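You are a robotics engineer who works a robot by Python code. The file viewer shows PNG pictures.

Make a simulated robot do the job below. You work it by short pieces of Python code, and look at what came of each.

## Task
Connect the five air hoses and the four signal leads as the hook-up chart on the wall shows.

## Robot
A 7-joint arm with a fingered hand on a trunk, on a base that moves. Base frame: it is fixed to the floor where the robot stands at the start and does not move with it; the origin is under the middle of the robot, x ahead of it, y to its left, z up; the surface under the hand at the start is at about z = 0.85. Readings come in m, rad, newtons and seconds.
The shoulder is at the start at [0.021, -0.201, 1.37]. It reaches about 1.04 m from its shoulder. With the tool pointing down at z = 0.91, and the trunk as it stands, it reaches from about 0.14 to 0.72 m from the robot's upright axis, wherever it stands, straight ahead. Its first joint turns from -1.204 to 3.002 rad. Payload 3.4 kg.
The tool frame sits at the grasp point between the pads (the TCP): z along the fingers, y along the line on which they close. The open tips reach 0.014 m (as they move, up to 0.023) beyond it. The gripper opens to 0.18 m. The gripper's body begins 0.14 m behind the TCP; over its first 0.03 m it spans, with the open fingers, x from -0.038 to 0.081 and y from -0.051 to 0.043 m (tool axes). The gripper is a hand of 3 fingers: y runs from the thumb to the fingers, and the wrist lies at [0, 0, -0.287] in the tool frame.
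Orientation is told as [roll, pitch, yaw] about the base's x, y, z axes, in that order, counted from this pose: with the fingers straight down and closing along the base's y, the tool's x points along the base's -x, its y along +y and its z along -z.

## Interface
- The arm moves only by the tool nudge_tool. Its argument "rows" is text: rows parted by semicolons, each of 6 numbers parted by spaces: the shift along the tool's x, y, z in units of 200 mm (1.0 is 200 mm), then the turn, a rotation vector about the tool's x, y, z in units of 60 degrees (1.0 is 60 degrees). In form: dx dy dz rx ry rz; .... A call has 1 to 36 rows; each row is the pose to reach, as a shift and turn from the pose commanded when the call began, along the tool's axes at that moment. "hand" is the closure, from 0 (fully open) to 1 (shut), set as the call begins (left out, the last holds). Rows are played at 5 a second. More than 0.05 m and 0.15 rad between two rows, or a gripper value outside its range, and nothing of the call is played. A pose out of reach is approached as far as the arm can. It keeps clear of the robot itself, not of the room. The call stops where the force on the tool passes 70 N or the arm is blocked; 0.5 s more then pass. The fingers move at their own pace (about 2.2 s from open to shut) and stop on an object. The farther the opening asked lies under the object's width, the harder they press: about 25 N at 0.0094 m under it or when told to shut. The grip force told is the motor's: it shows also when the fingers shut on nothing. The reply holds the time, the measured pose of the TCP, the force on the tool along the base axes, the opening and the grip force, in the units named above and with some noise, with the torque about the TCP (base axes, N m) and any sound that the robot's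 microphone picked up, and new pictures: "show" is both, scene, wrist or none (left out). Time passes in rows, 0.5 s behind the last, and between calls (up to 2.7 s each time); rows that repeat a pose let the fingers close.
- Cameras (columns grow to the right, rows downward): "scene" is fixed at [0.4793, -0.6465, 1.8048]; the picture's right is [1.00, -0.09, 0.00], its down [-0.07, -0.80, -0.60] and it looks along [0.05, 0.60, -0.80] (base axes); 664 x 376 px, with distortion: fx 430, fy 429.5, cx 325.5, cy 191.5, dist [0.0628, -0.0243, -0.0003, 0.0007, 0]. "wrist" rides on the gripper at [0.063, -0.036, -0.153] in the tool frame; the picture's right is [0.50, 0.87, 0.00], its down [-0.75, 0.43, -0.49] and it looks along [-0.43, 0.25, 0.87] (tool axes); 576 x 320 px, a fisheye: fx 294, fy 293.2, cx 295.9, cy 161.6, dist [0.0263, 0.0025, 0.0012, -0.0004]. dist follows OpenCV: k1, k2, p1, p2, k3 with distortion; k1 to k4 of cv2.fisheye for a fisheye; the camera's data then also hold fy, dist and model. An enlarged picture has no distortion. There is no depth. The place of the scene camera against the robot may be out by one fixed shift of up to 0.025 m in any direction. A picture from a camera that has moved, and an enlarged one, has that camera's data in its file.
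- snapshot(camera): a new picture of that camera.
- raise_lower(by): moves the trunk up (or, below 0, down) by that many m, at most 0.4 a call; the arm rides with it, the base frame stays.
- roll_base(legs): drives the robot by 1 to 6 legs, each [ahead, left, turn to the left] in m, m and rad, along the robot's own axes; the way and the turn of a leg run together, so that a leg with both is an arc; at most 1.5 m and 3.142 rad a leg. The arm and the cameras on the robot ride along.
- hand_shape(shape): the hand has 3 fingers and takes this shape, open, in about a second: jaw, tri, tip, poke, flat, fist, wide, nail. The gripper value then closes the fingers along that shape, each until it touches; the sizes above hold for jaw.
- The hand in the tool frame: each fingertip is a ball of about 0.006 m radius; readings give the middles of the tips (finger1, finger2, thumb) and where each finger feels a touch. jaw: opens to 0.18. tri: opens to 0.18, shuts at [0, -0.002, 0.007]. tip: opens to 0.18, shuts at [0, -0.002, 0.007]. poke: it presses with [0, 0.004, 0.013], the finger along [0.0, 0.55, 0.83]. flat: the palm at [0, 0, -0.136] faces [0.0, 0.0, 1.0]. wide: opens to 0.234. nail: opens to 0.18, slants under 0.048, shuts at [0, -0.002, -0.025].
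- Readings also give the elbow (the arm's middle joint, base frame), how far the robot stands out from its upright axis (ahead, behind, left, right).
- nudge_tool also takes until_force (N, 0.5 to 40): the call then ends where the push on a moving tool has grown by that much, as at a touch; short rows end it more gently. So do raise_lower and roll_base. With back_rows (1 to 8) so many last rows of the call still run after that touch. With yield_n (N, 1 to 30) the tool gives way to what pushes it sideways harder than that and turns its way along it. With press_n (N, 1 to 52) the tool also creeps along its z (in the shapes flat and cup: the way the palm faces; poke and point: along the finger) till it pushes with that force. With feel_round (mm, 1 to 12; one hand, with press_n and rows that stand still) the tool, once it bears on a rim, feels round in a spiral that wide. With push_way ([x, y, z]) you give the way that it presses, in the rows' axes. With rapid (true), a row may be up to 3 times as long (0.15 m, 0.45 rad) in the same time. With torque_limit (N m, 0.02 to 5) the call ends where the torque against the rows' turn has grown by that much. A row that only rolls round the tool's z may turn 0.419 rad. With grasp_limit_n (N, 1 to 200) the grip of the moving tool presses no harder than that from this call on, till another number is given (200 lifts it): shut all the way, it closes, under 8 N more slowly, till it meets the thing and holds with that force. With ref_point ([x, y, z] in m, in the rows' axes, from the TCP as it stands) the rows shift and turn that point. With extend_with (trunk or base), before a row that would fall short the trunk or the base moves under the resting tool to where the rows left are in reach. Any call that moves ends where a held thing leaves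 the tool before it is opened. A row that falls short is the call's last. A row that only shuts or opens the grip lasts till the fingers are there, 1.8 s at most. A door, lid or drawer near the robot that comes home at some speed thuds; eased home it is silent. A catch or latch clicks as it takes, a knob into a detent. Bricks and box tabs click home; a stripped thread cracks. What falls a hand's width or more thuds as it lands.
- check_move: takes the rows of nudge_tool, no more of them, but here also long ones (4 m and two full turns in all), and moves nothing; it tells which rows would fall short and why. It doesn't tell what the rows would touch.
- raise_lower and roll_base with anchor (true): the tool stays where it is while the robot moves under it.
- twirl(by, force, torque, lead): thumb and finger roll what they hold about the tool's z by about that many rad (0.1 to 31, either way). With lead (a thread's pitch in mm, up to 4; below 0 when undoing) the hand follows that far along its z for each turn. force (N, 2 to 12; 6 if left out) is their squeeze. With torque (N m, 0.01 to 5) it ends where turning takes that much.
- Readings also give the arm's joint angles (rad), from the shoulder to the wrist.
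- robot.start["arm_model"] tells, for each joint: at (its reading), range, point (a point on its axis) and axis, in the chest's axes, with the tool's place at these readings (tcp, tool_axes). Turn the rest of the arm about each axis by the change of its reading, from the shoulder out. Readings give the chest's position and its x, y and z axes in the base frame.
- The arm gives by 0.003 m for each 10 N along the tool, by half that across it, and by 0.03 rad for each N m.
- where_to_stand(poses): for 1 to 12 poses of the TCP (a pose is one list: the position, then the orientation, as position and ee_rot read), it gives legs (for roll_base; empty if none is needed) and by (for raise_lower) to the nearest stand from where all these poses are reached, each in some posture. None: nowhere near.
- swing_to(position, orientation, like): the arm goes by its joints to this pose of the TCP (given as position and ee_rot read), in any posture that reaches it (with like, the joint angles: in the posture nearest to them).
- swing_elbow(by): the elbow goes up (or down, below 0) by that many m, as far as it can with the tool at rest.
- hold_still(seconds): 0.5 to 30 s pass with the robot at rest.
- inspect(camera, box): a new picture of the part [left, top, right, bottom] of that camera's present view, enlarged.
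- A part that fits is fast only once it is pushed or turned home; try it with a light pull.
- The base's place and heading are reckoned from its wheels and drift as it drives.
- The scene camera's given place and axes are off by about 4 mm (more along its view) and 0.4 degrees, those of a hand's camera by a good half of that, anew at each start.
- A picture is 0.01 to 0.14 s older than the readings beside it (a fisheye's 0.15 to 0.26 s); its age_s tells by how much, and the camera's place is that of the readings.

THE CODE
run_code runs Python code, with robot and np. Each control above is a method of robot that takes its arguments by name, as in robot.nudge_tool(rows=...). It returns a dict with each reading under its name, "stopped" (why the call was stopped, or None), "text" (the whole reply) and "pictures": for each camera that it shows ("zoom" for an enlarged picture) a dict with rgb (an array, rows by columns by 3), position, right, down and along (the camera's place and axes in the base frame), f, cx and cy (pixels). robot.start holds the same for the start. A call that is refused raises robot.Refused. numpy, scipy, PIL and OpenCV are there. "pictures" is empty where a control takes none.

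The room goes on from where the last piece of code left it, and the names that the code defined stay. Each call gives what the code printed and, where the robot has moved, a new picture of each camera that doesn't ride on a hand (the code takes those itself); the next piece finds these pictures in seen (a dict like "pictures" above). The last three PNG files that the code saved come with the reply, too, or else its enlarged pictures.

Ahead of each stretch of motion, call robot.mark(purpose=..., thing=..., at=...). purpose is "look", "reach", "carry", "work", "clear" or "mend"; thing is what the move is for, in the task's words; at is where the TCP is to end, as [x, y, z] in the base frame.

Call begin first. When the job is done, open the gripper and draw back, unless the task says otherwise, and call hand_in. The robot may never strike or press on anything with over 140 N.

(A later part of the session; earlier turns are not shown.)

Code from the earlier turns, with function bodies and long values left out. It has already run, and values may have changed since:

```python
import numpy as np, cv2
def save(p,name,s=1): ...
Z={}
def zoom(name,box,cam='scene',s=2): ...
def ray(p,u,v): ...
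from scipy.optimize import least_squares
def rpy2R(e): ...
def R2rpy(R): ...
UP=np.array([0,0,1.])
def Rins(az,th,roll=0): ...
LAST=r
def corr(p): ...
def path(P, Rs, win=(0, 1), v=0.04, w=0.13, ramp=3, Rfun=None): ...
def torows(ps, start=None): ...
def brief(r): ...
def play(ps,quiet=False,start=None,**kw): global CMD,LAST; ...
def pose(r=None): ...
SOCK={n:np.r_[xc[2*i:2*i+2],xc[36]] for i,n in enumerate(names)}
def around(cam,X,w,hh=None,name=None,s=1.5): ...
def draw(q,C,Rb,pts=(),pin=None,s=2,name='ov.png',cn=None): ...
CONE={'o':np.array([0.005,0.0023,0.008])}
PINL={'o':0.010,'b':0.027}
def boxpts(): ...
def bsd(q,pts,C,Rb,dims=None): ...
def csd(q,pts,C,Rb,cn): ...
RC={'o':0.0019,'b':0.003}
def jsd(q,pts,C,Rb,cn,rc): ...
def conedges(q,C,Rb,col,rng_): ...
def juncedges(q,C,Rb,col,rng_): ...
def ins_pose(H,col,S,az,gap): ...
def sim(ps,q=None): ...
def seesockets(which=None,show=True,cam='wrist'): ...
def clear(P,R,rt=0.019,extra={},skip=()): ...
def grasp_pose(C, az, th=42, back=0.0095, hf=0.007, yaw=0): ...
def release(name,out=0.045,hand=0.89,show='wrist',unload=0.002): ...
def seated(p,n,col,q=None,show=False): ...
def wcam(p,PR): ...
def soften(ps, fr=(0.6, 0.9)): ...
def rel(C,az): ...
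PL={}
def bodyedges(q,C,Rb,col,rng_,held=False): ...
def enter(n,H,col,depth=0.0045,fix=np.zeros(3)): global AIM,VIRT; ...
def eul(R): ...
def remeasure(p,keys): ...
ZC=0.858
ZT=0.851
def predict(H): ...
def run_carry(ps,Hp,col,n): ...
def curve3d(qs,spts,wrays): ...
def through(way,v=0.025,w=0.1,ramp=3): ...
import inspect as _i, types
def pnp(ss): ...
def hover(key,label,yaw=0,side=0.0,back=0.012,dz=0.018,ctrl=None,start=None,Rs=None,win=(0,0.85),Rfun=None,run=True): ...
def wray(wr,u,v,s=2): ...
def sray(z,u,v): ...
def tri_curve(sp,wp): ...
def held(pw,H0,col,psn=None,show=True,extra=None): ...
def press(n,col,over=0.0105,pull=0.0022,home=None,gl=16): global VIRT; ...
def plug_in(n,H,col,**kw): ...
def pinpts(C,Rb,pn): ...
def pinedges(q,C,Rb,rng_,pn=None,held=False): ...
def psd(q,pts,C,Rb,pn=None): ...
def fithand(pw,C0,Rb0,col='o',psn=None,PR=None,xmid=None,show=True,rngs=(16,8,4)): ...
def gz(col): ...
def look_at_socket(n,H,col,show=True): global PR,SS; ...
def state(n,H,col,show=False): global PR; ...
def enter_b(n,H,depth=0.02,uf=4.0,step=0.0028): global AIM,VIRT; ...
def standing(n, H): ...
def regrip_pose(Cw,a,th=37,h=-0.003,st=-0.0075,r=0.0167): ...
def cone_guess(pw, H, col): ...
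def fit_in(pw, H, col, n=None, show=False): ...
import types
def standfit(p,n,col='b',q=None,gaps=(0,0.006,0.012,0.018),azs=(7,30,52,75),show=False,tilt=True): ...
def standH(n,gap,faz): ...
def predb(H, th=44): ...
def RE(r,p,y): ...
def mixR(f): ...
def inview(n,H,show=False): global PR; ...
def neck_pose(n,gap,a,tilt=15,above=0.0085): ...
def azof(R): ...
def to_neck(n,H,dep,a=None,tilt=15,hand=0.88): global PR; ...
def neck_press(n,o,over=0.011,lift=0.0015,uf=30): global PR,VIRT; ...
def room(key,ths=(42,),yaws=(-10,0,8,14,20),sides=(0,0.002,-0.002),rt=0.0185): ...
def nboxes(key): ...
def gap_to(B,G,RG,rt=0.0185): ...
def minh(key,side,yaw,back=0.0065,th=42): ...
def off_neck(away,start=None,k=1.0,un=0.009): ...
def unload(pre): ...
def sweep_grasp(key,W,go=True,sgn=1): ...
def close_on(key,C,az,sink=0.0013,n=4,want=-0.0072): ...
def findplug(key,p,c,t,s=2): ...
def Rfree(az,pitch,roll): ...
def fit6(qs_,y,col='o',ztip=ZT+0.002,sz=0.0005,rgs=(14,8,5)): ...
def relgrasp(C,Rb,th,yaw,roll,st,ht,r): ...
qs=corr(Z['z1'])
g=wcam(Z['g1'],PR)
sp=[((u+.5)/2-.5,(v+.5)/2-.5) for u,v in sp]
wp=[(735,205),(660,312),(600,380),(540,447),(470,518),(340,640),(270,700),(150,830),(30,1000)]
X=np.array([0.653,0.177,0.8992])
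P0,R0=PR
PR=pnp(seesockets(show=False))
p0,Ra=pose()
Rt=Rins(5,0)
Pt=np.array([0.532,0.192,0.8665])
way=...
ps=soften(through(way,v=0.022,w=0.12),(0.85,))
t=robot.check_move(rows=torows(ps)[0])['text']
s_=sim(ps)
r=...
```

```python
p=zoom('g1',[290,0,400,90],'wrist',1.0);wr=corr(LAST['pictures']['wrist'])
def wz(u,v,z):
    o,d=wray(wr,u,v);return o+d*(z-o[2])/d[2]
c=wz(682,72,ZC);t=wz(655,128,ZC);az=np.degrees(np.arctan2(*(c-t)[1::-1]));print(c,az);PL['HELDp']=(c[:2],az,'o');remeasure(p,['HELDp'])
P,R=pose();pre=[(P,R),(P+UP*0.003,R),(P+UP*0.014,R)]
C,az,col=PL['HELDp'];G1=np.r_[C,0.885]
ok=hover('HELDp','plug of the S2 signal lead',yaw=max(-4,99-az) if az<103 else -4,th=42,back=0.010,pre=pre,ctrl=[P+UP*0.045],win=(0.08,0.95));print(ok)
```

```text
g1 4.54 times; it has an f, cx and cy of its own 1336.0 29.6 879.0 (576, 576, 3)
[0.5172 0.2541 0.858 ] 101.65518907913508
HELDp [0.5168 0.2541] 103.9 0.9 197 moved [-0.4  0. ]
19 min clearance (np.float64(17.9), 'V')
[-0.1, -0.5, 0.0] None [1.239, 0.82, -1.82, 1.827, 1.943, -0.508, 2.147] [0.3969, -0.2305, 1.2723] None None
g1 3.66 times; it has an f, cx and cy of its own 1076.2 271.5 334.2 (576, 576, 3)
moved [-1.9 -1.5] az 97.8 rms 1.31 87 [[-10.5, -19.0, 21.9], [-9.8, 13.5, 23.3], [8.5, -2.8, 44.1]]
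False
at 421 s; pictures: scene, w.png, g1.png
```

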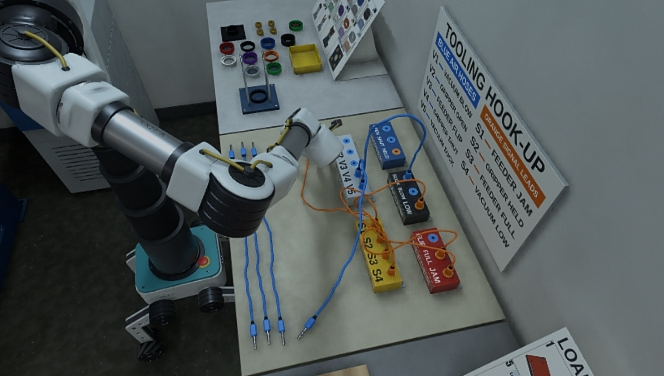

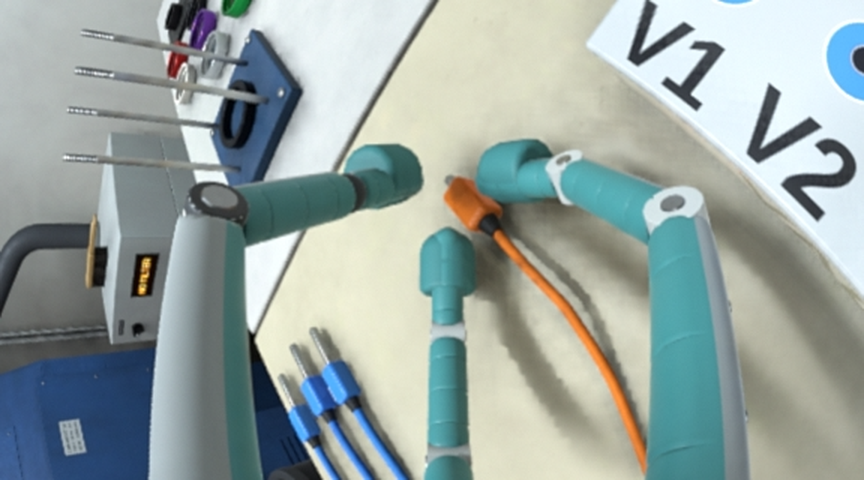

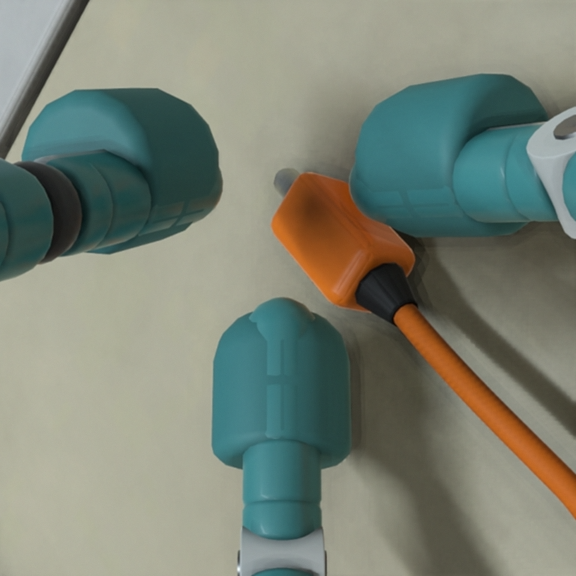

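```python
def fitlean(p,C,az,col,rgs=(12,8,4),pitch=5,roll=0):
    q=corr(p);y=np.r_[C[:2],ZC+0.001,az/1000,pitch/1000,roll/1000];B=boxpts()
    for rg in rgs:
        C=y[:3];Rb=Rfree(*y[3:]*1000);bp,cp,jp=bodyedges(q,C,Rb,col,rg),conedges(q,C,Rb,col,rg),juncedges(q,C,Rb,col,rg)
        def res(y):
            C=y[:3];Rb=Rfree(*y[3:]*1000)
            return np.r_[np.r_[bsd(q,bp,C,Rb),csd(q,cp,C,Rb,CONE[col]),jsd(q,jp,C,Rb,CONE[col],RC[col])]/2,np.full(6,((C+B@Rb.T)[:,2].min()-ZT)/0.0004)]
        s=least_squares(res,y,x_scale=0.001,loss='soft_l1');y=s.x
    print('lean fit',y[:3],(y[3:]*1000).round(1),'rms %.2f'%np.std(s.fun),len(bp),len(cp),len(jp));draw(q,y[:3],Rfree(*y[3:]*1000),(bp,cp,jp),PINL[col],1.4,'ov.png',CONE[col]);return y
y=fitlean(Z['g1'],PL['HELDp'][0]+[-0.0019,-0.0015],97.8,'o')
```

```text
lean fit [0.5158 0.2522 0.8597] [101.7  10.3  -0.9] rms 0.29 97 33 15
at 421 s; pictures: ov.png
```

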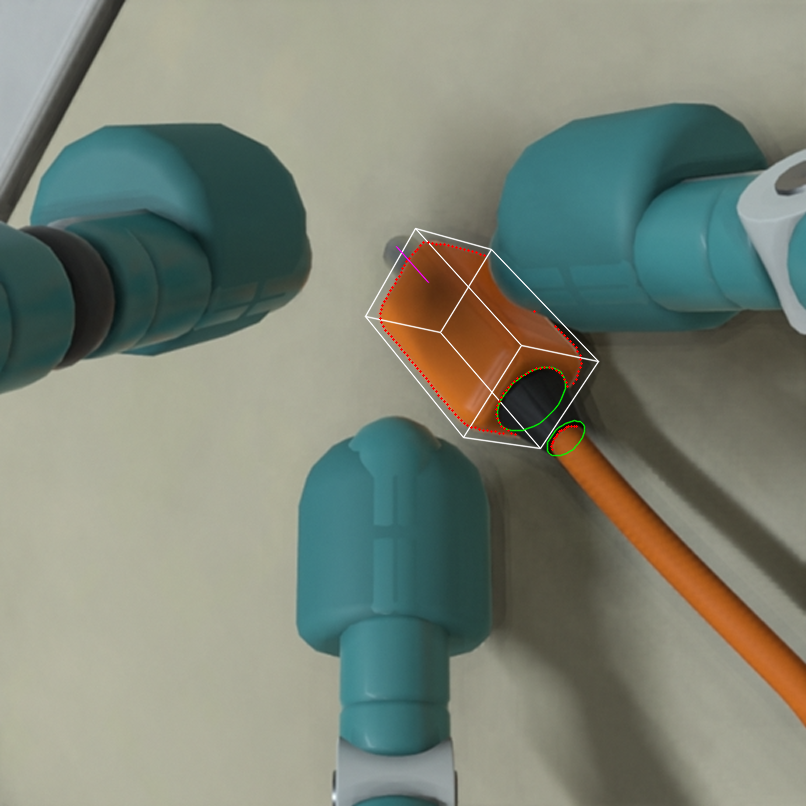

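```python
C,az=y[:2],y[3]*1000;PL['HELDp']=(C,az,'o');G,RG=grasp_pose(C,az,46,back=0.008,hf=0.0064);P,R=pose()
ps=soften(path([P,np.r_[G[:2],P[2]*0.6+G[2]*0.4],G],[R,RG],win=(0,0.6),v=0.009,w=0.1,ramp=2),(0.85,))
r=play(ps,quiet=True,show='wrist');zoom('g1',[235,85,365,215],'wrist',1.0);y=fitlean(Z['g1'],C,az,'o',pitch=10);T=rel(y[:2],y[3]*1000);print(T.tolist(),r.get('touch'),r['force'])
m=(T[0]+T[1])/2
if -11<m[0]<-4.5 and abs(m[1])<3.2 and m[2]<9: H=close_on('HELDp',y[:2],y[3]*1000,sink=0.0005)
```

```text
g1 4.27 times; it has an f, cx and cy of its own 1255.4 269.0 340.8 (576, 576, 3)
lean fit [0.516  0.2527 0.8598] [101.6  10.4  -0.8] rms 0.30 143 38 18
[[-9.0, -15.6, 7.5], [-7.1, 16.9, 8.3], [11.9, 0.2, 28.1]] None [-0.1, 0.3, 0.0]
grip 7.1 0.0107 [1.1, 0.3, 1.6] [[0.0125, 0.0058, 0.0064], [-0.0103, 0.004, 0.0072], [-0.0004, -0.0071, 0.0062]] [[0.0077, 0.0055, 0.0069], [-0.0064, 0.0039, 0.0065], [-0.0003, -0.004, 0.008]]
g2 6.26 times; it has an f, cx and cy of its own 1841.8 261.5 395.6 (576, 576, 3)
C [ 2.1  1.9 10.3] th 33.3 yaw 0.6 roll -0.2 tip [  2.4 -10.2  28.7] rms 0.46 53 69 26 0
depth votes [2.2 2.7 2.4] -> 2.4 C [ 1.3  2.6 12.5] tips [[-6.8, -11.3, 0.6], [-5.3, 11.5, 1.8], [0.0, 1.6, 11.5]]
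at 424 s; pictures: scene, g1.png, g2.png, ov.png
```

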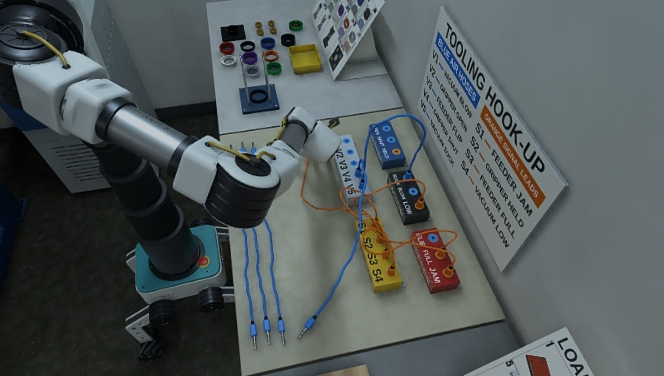

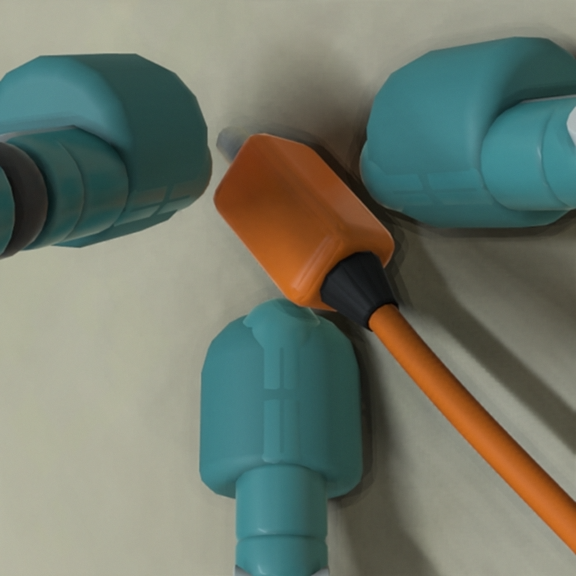

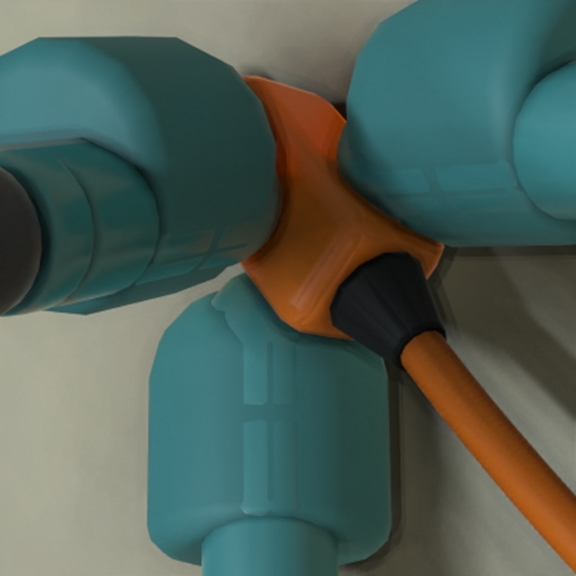

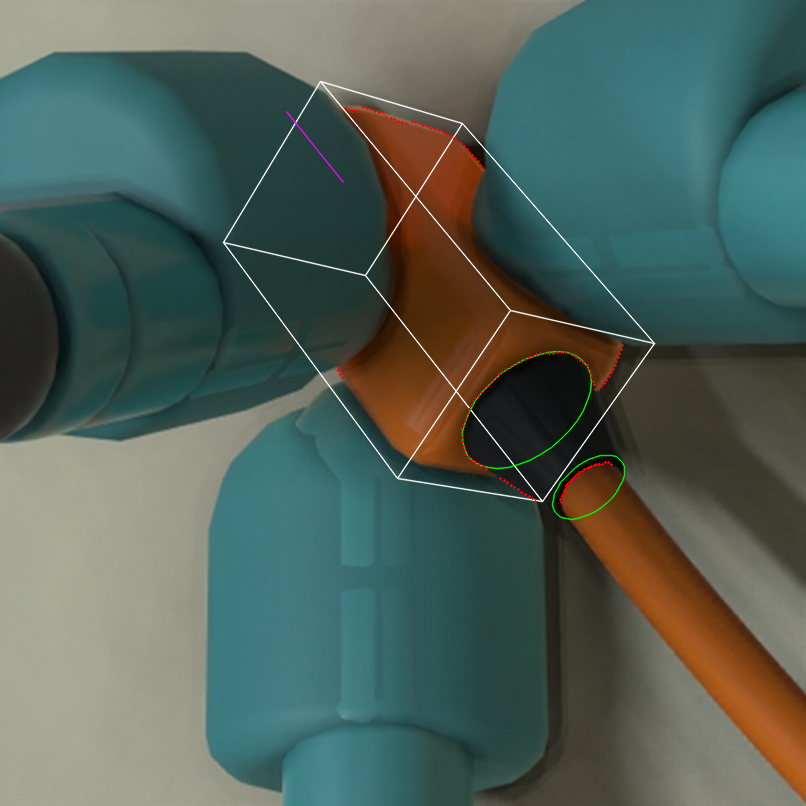

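```python
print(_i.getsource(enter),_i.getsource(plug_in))
Hp=predict(H);Pi,Ri=ins_pose(Hp,'o',SOCK['HELD'],-50,0.013);p0,Ra=pose();e0=np.degrees(eul(Ra));e1=np.degrees(eul(Ri));print(e0,e1,Pi)
way=[(p0,Ra),(p0+np.array([0.002,-0.008,0.03]),mixR(0.05)),(np.array([0.545,0.222,0.955]),mixR(0.35)),(np.array([0.63,0.205,0.985]),mixR(0.72)),(np.array([0.725,0.19,0.98]),mixR(0.96)),(Pi+np.array([-0.008,0.003,0.025]),Ri),(Pi,Ri)]
ps=soften(through(way,v=0.028,w=0.13),(0.85,));t=robot.check_move(rows=torows(ps)[0])['text'];s_=sim(ps);print(len(ps),t[:22],s_[-1].round(2),s_[:,5].max(),s_[:,6].max(),min(clear(*x,0.011) for x in ps))
if 'every row' in t and s_[:,5].max()<-0.25:
    H=run_carry(ps,Hp,'o','HELD');zoom('z1',[320,110,440,220],'scene',2)
```

```text
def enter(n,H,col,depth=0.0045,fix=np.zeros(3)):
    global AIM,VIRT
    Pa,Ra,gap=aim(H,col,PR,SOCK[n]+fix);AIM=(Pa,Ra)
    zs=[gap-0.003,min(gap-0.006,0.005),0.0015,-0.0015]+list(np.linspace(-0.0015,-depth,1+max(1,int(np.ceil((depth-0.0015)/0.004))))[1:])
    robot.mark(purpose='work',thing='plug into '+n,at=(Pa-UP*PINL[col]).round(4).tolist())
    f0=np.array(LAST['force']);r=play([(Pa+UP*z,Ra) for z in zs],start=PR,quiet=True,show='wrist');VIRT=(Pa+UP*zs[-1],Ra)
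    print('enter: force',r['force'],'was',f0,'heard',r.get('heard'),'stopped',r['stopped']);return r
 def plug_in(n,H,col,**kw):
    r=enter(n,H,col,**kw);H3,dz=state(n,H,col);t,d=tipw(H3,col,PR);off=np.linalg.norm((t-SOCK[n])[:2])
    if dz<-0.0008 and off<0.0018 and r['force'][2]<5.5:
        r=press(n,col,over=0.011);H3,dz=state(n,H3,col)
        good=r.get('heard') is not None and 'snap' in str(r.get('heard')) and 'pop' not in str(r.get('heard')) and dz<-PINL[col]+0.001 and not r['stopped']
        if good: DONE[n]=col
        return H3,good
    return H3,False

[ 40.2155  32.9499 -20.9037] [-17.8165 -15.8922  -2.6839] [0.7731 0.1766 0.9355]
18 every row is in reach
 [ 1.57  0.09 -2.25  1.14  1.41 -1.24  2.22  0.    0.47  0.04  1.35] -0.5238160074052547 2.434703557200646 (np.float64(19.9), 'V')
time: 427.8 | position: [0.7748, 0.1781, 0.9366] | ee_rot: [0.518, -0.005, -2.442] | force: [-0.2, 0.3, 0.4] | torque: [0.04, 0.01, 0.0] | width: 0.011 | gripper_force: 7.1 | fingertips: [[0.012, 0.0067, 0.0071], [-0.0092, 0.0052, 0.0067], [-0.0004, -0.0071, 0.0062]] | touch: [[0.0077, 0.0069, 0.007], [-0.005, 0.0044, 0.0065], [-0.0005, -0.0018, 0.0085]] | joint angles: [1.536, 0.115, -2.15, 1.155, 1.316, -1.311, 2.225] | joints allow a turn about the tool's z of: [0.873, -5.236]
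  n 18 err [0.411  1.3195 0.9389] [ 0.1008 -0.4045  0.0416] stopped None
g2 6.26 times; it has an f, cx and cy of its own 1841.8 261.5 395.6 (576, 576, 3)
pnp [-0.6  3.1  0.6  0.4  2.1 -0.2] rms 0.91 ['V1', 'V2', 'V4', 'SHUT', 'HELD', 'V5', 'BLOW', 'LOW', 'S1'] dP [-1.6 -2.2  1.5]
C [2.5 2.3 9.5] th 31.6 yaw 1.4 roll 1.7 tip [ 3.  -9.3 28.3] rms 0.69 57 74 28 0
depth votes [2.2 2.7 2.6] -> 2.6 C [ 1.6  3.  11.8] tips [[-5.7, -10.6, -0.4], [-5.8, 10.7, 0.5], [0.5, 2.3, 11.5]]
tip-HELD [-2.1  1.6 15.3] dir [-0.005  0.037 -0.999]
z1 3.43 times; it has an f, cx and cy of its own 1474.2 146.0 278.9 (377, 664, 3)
at 428 s; pictures: scene, ov.png, h2.png, z1.png
```

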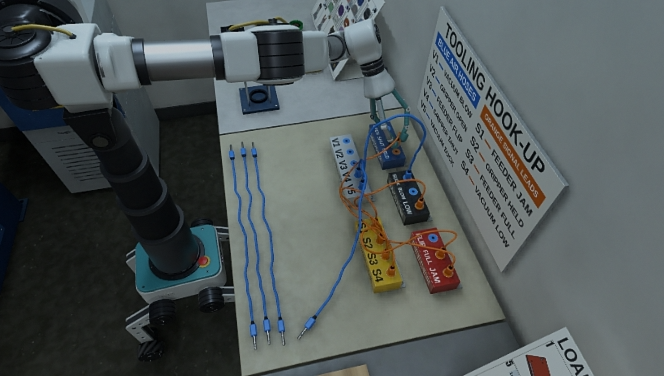

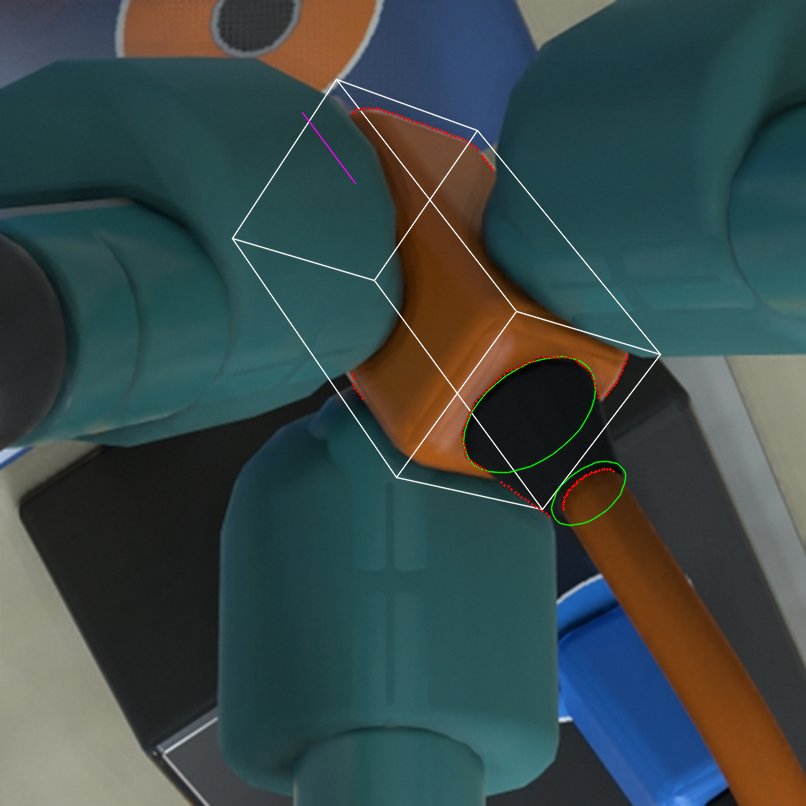

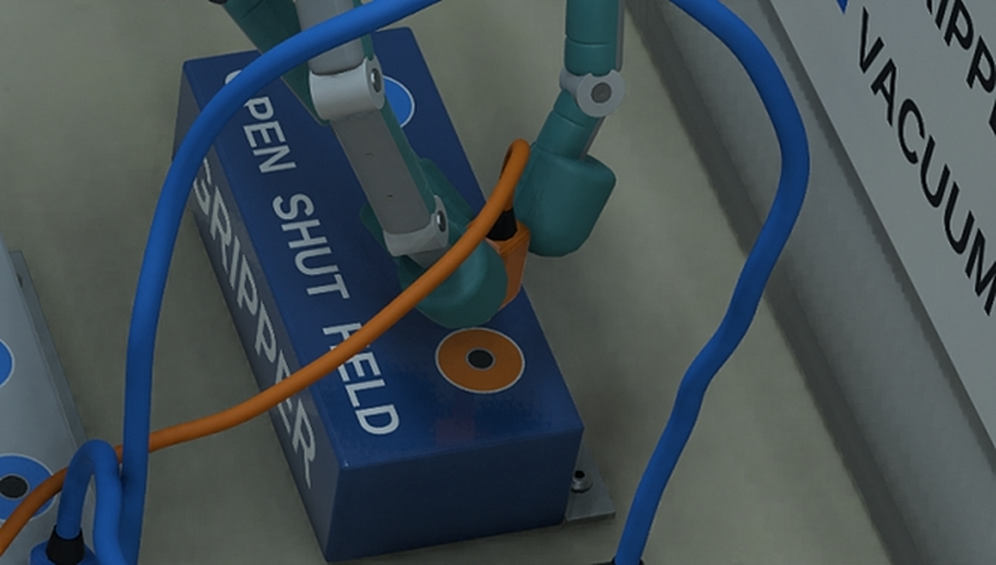

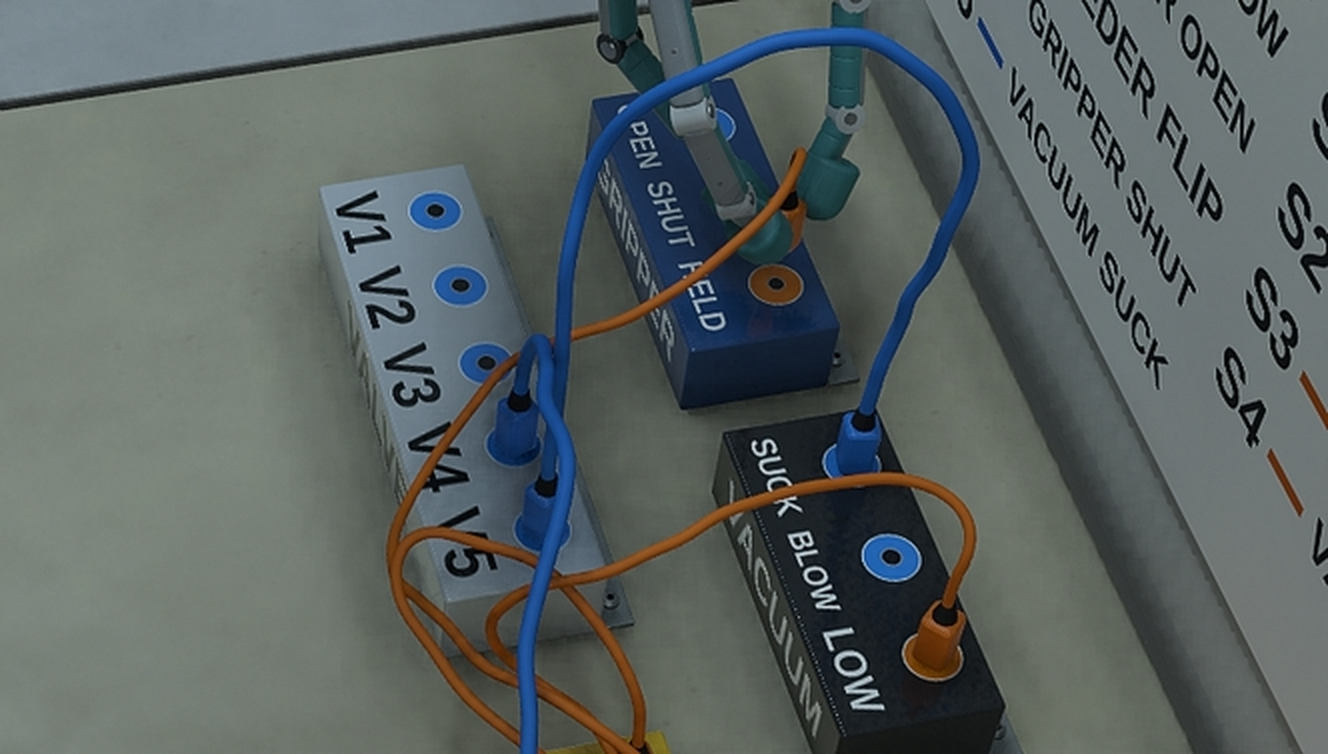

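```python
H,good=plug_in('HELD',H,'o');print(good);zoom('z1',[330,110,440,200],'scene',2)
```

```text
enter: force [-0.6, 0.5, 4.1] was [-0.2  0.3  0.4] heard None stopped None
g2 6.26 times; it has an f, cx and cy of its own 1841.8 261.5 395.6 (576, 576, 3)
pnp [-1.   2.5  1.5 -0.4  1.8  1.5] rms 0.89 ['V1', 'V2', 'V4', 'SHUT', 'HELD', 'V5', 'SUCK', 'BLOW', 'LOW', 'S1'] dP [-1.8 -2.5  0.5]
C [2.4 2.3 8.9] th 31.7 yaw 0.4 roll 2.4 tip [ 2.6 -9.2 27.6] rms 0.72 34 73 28 0
depth votes [2.2 3.8 3.2] -> 3.1 C [ 1.3  3.2 11.6] tips [[-5.6, -10.7, -0.1], [-5.8, 11.2, -0.1], [0.8, 2.2, 11.5]]
tip-HELD [-0.4 -0.1 -1.8] dir [-0.014 -0.008 -1.   ]
press+pull: force [-1.0, 0.6, -2.7] None heard snap stopped None grip 15.8
g2 6.26 times; it has an f, cx and cy of its own 1841.8 261.5 395.6 (576, 576, 3)
pnp [-1.9  2.1  1.9 -0.2  3.3  2. ] rms 0.98 ['V1', 'V2', 'V4', 'SHUT', 'V5', 'SUCK', 'BLOW', 'LOW', 'S1'] dP [-2.  -2.4 -0.3]
C [ 1.7  4.1 10.5] th 32.4 yaw 0.5 roll 3.4 tip [ 1.9 -7.7 29.1] rms 0.59 23 72 23 0
depth votes [2.2 1.3 1.7] -> 1.7 C [ 1.1  4.6 12. ] tips [[-5.4, -9.7, 1.7], [-5.0, 9.5, 1.2], [-2.0, 2.4, 10.6]]
tip-HELD [ 0.1 -1.  -9.7] dir [-0.02   0.003 -1.   ]
True
z1 4.19 times; it has an f, cx and cy of its own 1802.7 83.9 341.1 (377, 664, 3)
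at 431 s; pictures: scene, g2.png, z1.png
```

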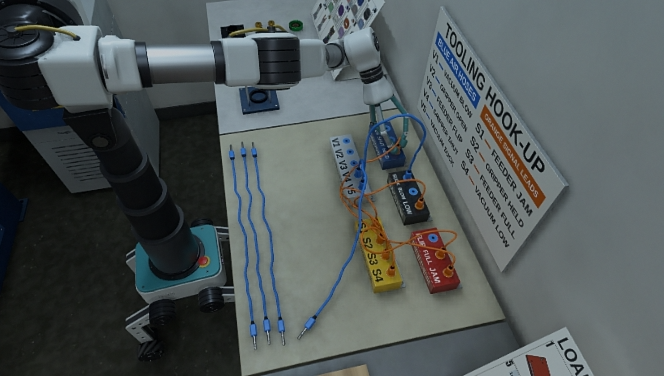

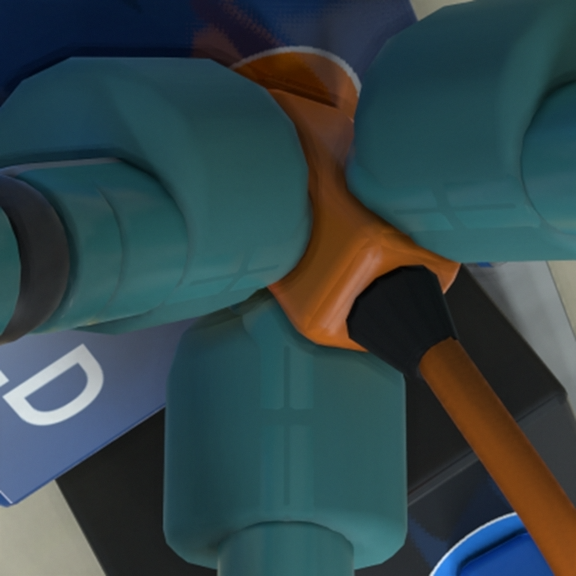

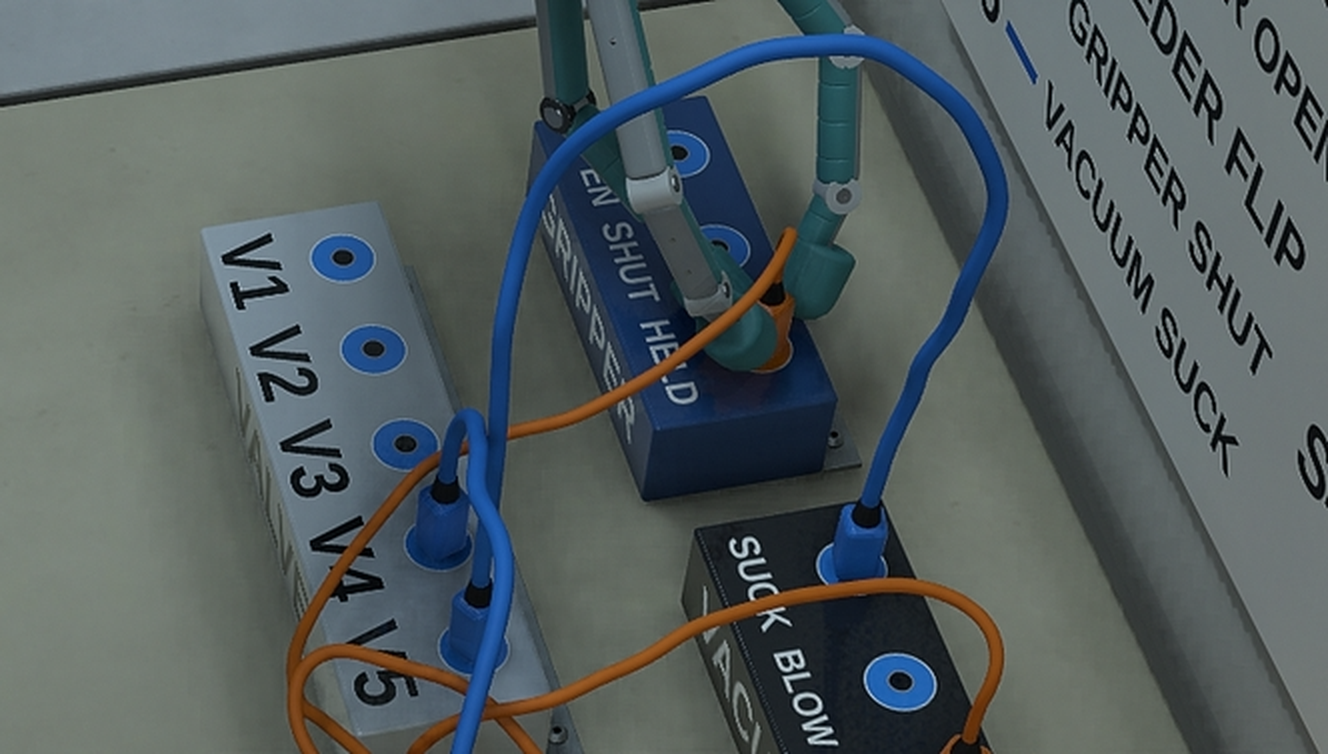

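```python
r=release('HELD',hand=0.865);around('wrist',SOCK['HELD']+UP*0.012,90,name='g2',s=0.8);PR=pnp(seesockets(show=False));seated(Z['g2'],'HELD','o',wcam(Z['g2'],PR))
zoom('z1',[330,110,440,200],'scene',1.5);remeasure(around('scene',np.r_[PL['B4n'][0],ZC],60,name='z2'),['B4n'])
for n in ('V4','V5','SUCK'): standfit(around('scene',SOCK[n]+UP*0.018,70),n,gaps=(0,0.004))
```

```text
time: 433.0 | position: [0.7606, 0.1978, 0.979] | ee_rot: [0.547, -0.021, -2.442] | force: [0.3, 0.4, 0.7] | torque: [-0.04, -0.03, -0.02] | width: 0.026 | gripper_force: 0.2 | fingertips: [[0.016, 0.0096, 0.0062], [-0.0156, 0.0091, 0.0076], [0.0001, -0.0183, 0.0071]] | joint angles: [1.59, 0.098, -2.114, 1.211, 1.33, -1.41, 2.246] | joints allow a turn about the tool's z of: [0.698, -5.236]
  n 7 err [-0.2093 -0.723   0.81  ] [ 0.0822 -0.0349  0.0708] stopped None
pnp [-0.9  2.1  2.2  0.2  1.1  1.2] rms 0.90 ['V1', 'V3', 'V4', 'SHUT', 'HELD', 'V5', 'SUCK', 'BLOW', 'LOW'] dP [-1.4 -2.8 -0.3]
HELD gap under plug mm 1.3 xy [0.1 0.9] edge pts 163
z1 4.19 times; it has an f, cx and cy of its own 1802.7 83.9 341.1 (377, 664, 3)
B4n [ 0.4958 -0.2936] -132.5 0.94 103 moved [-1.2  0.3]
V4 gap under plug mm 0.3 xy [ 0.3 -0. ] face az 35.9 edge pts 50
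V5 gap under plug mm 0.6 xy [ 0.1 -0. ] face az 35.9 edge pts 42
SUCK gap under plug mm -0.2 xy [ 0.4 -0.1] face az 0.1 edge pts 83
at 433 s; pictures: scene, g2.png, z1.png, z2.png
```

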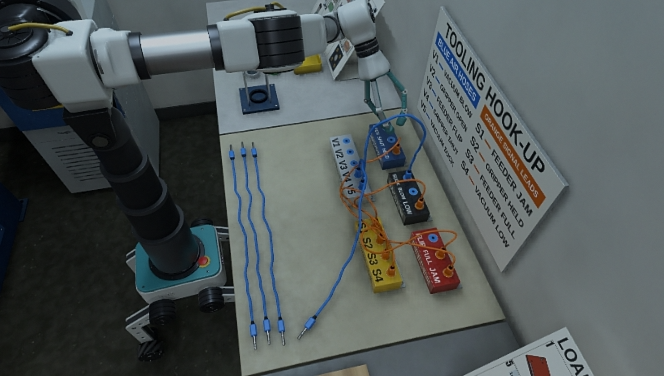

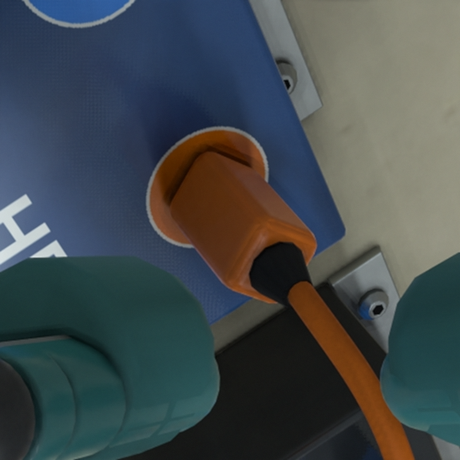

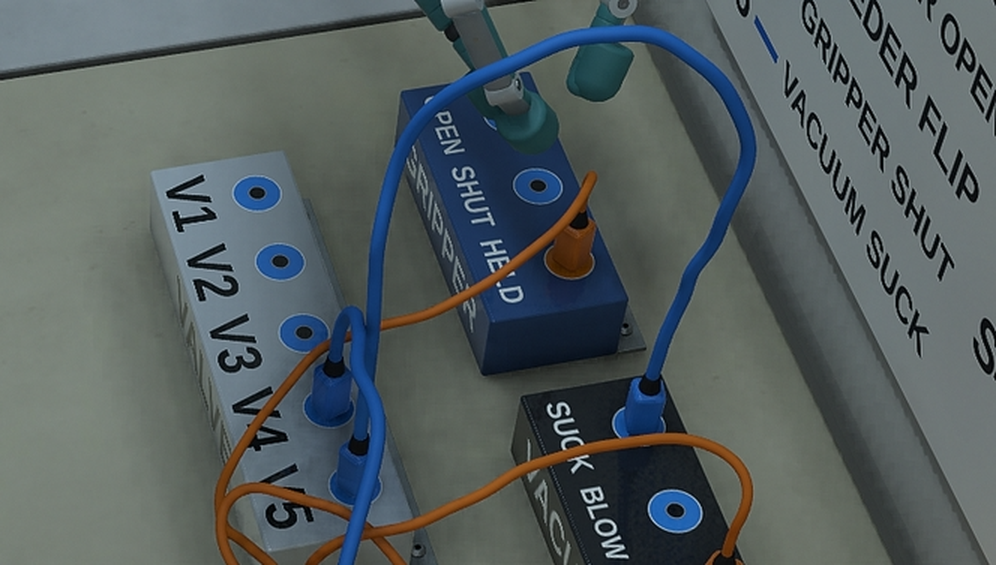

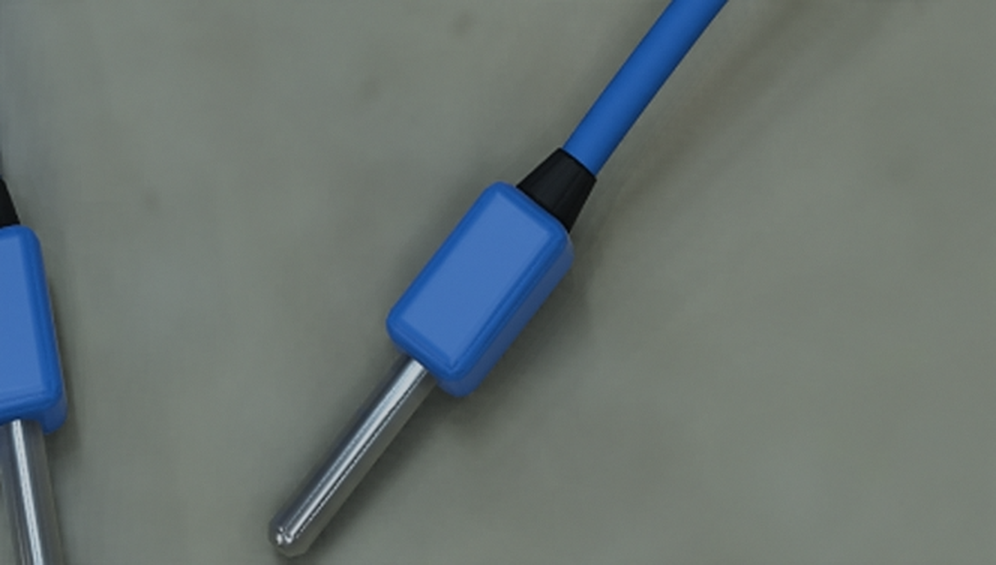

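```python
standfit(around('scene',SOCK['HELD']+UP*0.018,70),'HELD',col='o',gaps=(0,0.003))
y=fitlean(Z['z2'],*PL['B4n'][:2],'b');PL['B4n']=(y[:2],y[3]*1000,'b')
p0,Ra=pose();C,az,col=PL['B4n'];G1=np.r_[C,0.885]
ok=hover('B4n','free plug of the V4 air hose',yaw=4,th=46,back=0.009,ctrl=[p0+np.array([-0.08,0.08,0.10]),np.array([0.45,0.30,1.12]),np.array([0.47,-0.05,1.10]),G1+UP*0.17],win=(0.15,0.88));print(ok)
y=fitlean(Z['g1'],*PL['B4n'][:2],'b',pitch=y[4]*1000)
```

```text
HELD gap under plug mm 0.2 xy [ 0.2 -0. ] face az 29.1 edge pts 47
lean fit [ 0.4959 -0.2943  0.8601] [-135.6   13.6    0.2] rms 0.42 110 31 13
42 min clearance (np.float64(48.2), 'B3n')
Traceback (most recent call last):
  File "code230", line 4, in <module>
    ok=hover('B4n','free plug of the V4 air hose',yaw=4,th=46,back=0.009,ctrl=[p0+np.array([-0.08,0.08,0.10]),np.array([0.45,0.30,1.12]),np.array([0.47,-0.05,1.10]),G1+UP*0.17],win=(0.15,0.88));print(ok)
Refused: the rows must be a list of 1 to 36 entries
at 433 s; pictures: ov.png
```

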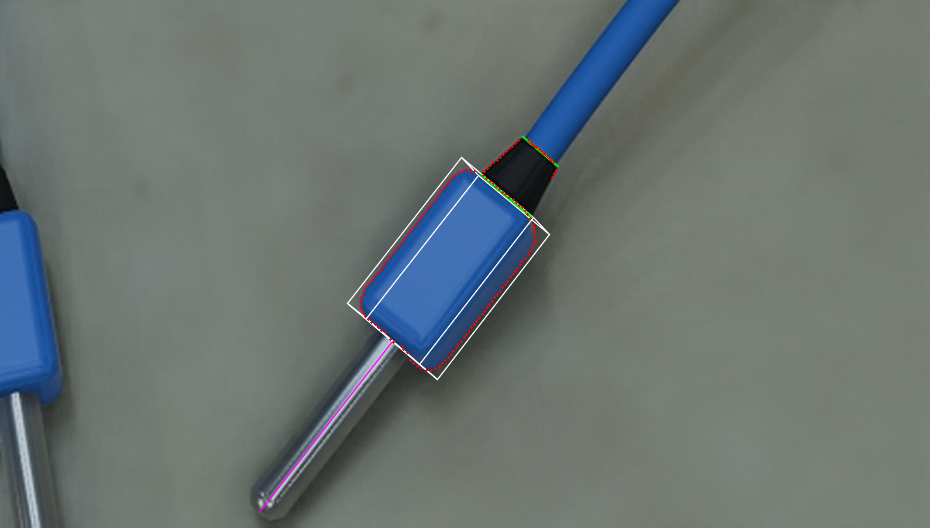

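```python
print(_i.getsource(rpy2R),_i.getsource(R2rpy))
R0=np.diag([-1.,1,-1]);print(R2rpy(pose()[1]),LAST['ee_rot'])
import dis
used=set()
for k,f in list(globals().items()):
    if isinstance(f,types.FunctionType):
        def walk(c):
            for i in dis.get_instructions(c):
                if i.opname=='LOAD_GLOBAL': used.add(i.argval)
            for x in c.co_consts:
                if isinstance(x,types.CodeType): walk(x)
        walk(f.__code__)
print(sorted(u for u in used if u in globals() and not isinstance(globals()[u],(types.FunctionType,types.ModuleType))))
print([u for u in ('h','res','best','rr','rect','hit','ray','rel','fit','path','sim','arc','tri','adj','aim','state','grip','room','clear','held') if not callable(globals()[u])])
```

```text
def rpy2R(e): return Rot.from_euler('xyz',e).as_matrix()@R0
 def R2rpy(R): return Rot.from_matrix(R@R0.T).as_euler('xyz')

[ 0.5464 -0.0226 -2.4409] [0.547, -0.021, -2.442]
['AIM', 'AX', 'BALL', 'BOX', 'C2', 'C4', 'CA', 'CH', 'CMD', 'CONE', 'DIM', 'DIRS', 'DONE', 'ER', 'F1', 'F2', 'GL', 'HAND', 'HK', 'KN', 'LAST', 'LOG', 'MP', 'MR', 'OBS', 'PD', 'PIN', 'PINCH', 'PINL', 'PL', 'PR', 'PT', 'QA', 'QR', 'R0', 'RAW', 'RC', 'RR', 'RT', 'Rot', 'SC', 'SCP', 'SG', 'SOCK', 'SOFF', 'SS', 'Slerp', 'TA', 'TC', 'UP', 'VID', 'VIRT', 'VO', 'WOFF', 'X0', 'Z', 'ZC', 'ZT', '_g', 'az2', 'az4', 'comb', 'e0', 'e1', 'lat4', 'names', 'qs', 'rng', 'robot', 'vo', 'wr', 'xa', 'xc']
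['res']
at 433 s; pictures: none, as the robot has not moved
```

```python
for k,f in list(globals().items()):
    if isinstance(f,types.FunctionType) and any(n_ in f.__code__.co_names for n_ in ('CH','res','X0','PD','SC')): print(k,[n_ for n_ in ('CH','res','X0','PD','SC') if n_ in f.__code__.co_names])
p0,Ra=pose();C,az,col=PL['B4n'];G1=np.r_[C,0.885]
ok=hover('B4n','free plug of the V4 air hose',yaw=4,th=46,back=0.009,ctrl=[p0+np.array([-0.08,0.08,0.10]),np.array([0.45,0.30,1.12]),np.array([0.47,-0.05,1.10]),G1+UP*0.17],win=(0.15,0.88));print(ok)
y=fitlean(Z['g1'],*PL['B4n'][:2],'b',pitch=y[4]*1000)
```

```text
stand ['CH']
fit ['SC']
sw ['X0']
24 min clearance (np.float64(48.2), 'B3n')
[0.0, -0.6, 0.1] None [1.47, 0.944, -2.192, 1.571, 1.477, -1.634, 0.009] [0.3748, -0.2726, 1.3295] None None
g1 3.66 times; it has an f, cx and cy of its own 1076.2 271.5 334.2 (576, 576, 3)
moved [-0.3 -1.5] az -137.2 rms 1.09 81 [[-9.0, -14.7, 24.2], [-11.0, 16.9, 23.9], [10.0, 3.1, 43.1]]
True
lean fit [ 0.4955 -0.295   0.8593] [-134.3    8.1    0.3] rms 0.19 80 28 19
at 438 s; pictures: scene, w.png, g1.png, ov.png
```

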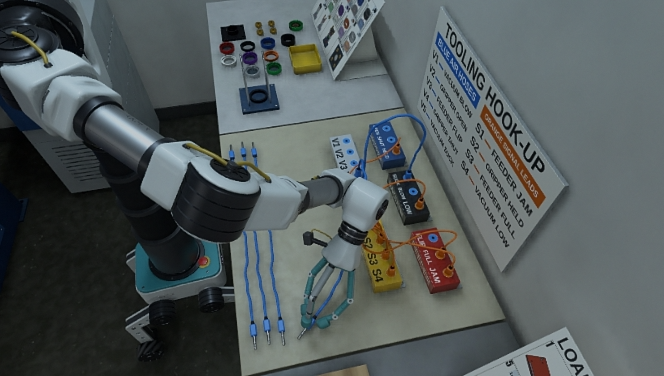

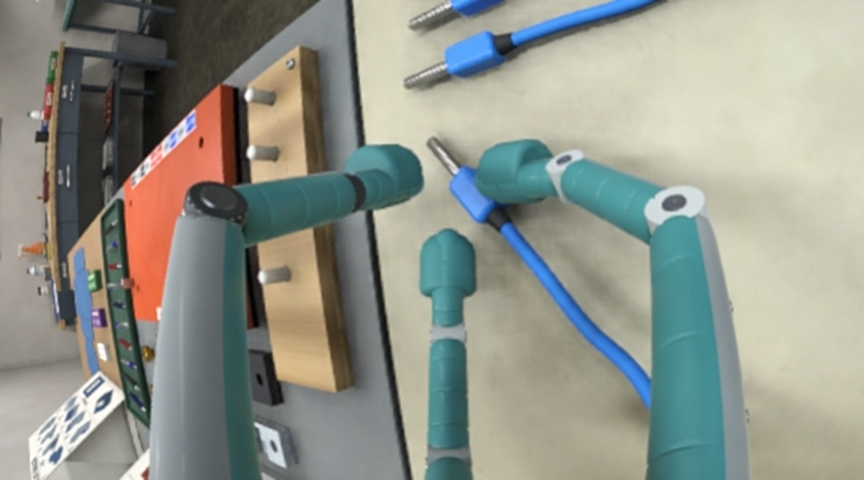

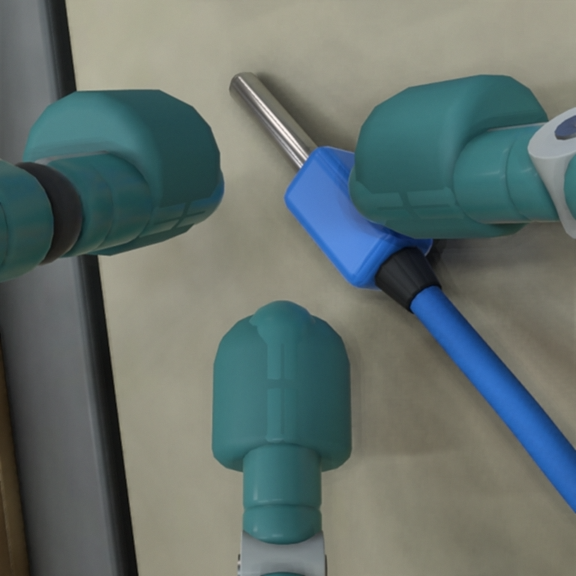

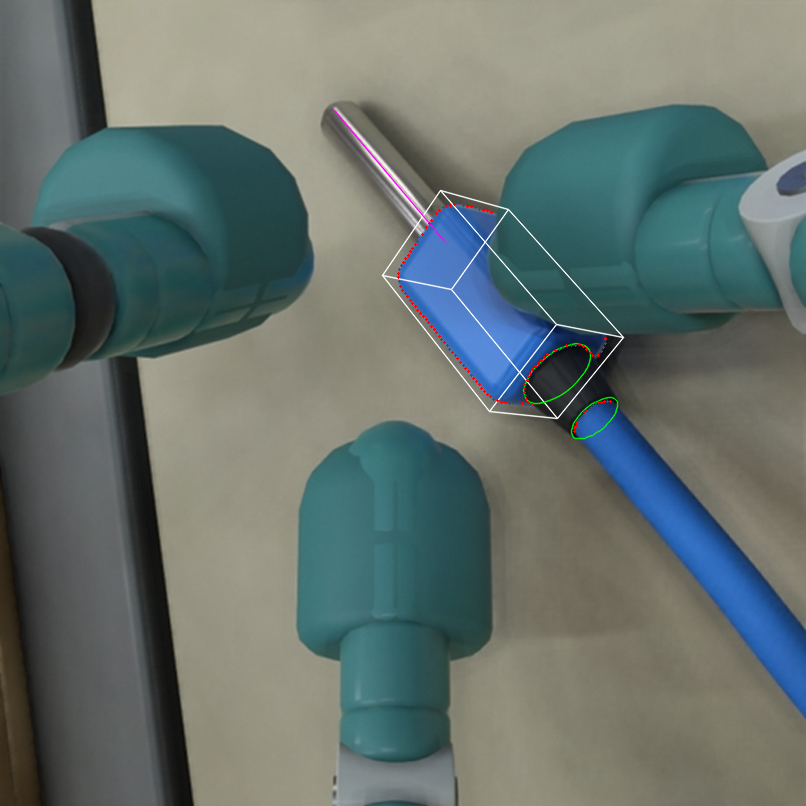

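```python
def settle2(key,y,yaw=0,th=45,back=0.008,hf=0.0058,sink=0.0008):
    C,az=y[:2],y[3]*1000;col=PL[key][2];PL[key]=(C,az,col);G,RG=grasp_pose(C,az,th,back=back,hf=hf,yaw=yaw);P,R=pose()
    ps=soften(path([P,np.r_[G[:2],P[2]*0.6+G[2]*0.4],G],[R,RG],win=(0,0.6),v=0.009,w=0.1,ramp=2),(0.85,))
    r=play(ps,quiet=True,show='wrist');zoom('g1',[235,85,365,215],'wrist',1.0);y=fitlean(Z['g1'],C,az,col,pitch=y[4]*1000,roll=y[5]*1000);T=rel(y[:2],y[3]*1000);print(T.tolist(),r.get('touch'),r['force'])
    m=(T[0]+T[1])/2;PL[key]=(y[:2],y[3]*1000,col)
    if -10.5<m[0]<-4.5 and abs(m[1])<3.2 and m[2]<8.3: return close_on(key,y[:2],y[3]*1000,sink=sink)
    print('needs a correction')
H=settle2('B4n',y,yaw=0,th=45)
```

```text
g1 4.27 times; it has an f, cx and cy of its own 1255.4 269.0 340.8 (576, 576, 3)
lean fit [ 0.4964 -0.2946  0.8594] [-134.2    7.9    0.1] rms 0.25 123 37 25
[[-7.7, -16.5, 6.4], [-7.0, 15.4, 7.3], [12.0, -0.7, 25.4]] [[0.0133, 0.0128, 0.0141], [-0.0142, 0.0117, 0.0134], None] [0.3, 0.2, 1.1]
grip 6.8 0.0117 [-0.1, 0.1, 1.7] [[0.0106, 0.0053, 0.0065], [-0.0121, 0.0049, 0.008], [0.0005, -0.009, 0.0055]] [[0.0072, 0.0046, 0.0066], [-0.0073, 0.0052, 0.0075], [0.0002, -0.0061, 0.0089]]
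g2 5.28 times; it has an f, cx and cy of its own 1553.3 306.5 476.9 (576, 576, 3)
C [ 0.2  0.6 10.3] th 39.1 yaw -1.5 roll 0.4 tip [ -1.  -26.5  43.7] rms 0.41 42 60 31 67
depth votes [2.2 3.  1.4] -> 2.0 C [-0.6  1.1 12.1] tips [[-7.2, -11.0, 0.3], [-5.2, 11.7, -0.4], [1.3, -1.0, 12.0]]
at 441 s; pictures: scene, g1.png, g2.png, ov.png
```

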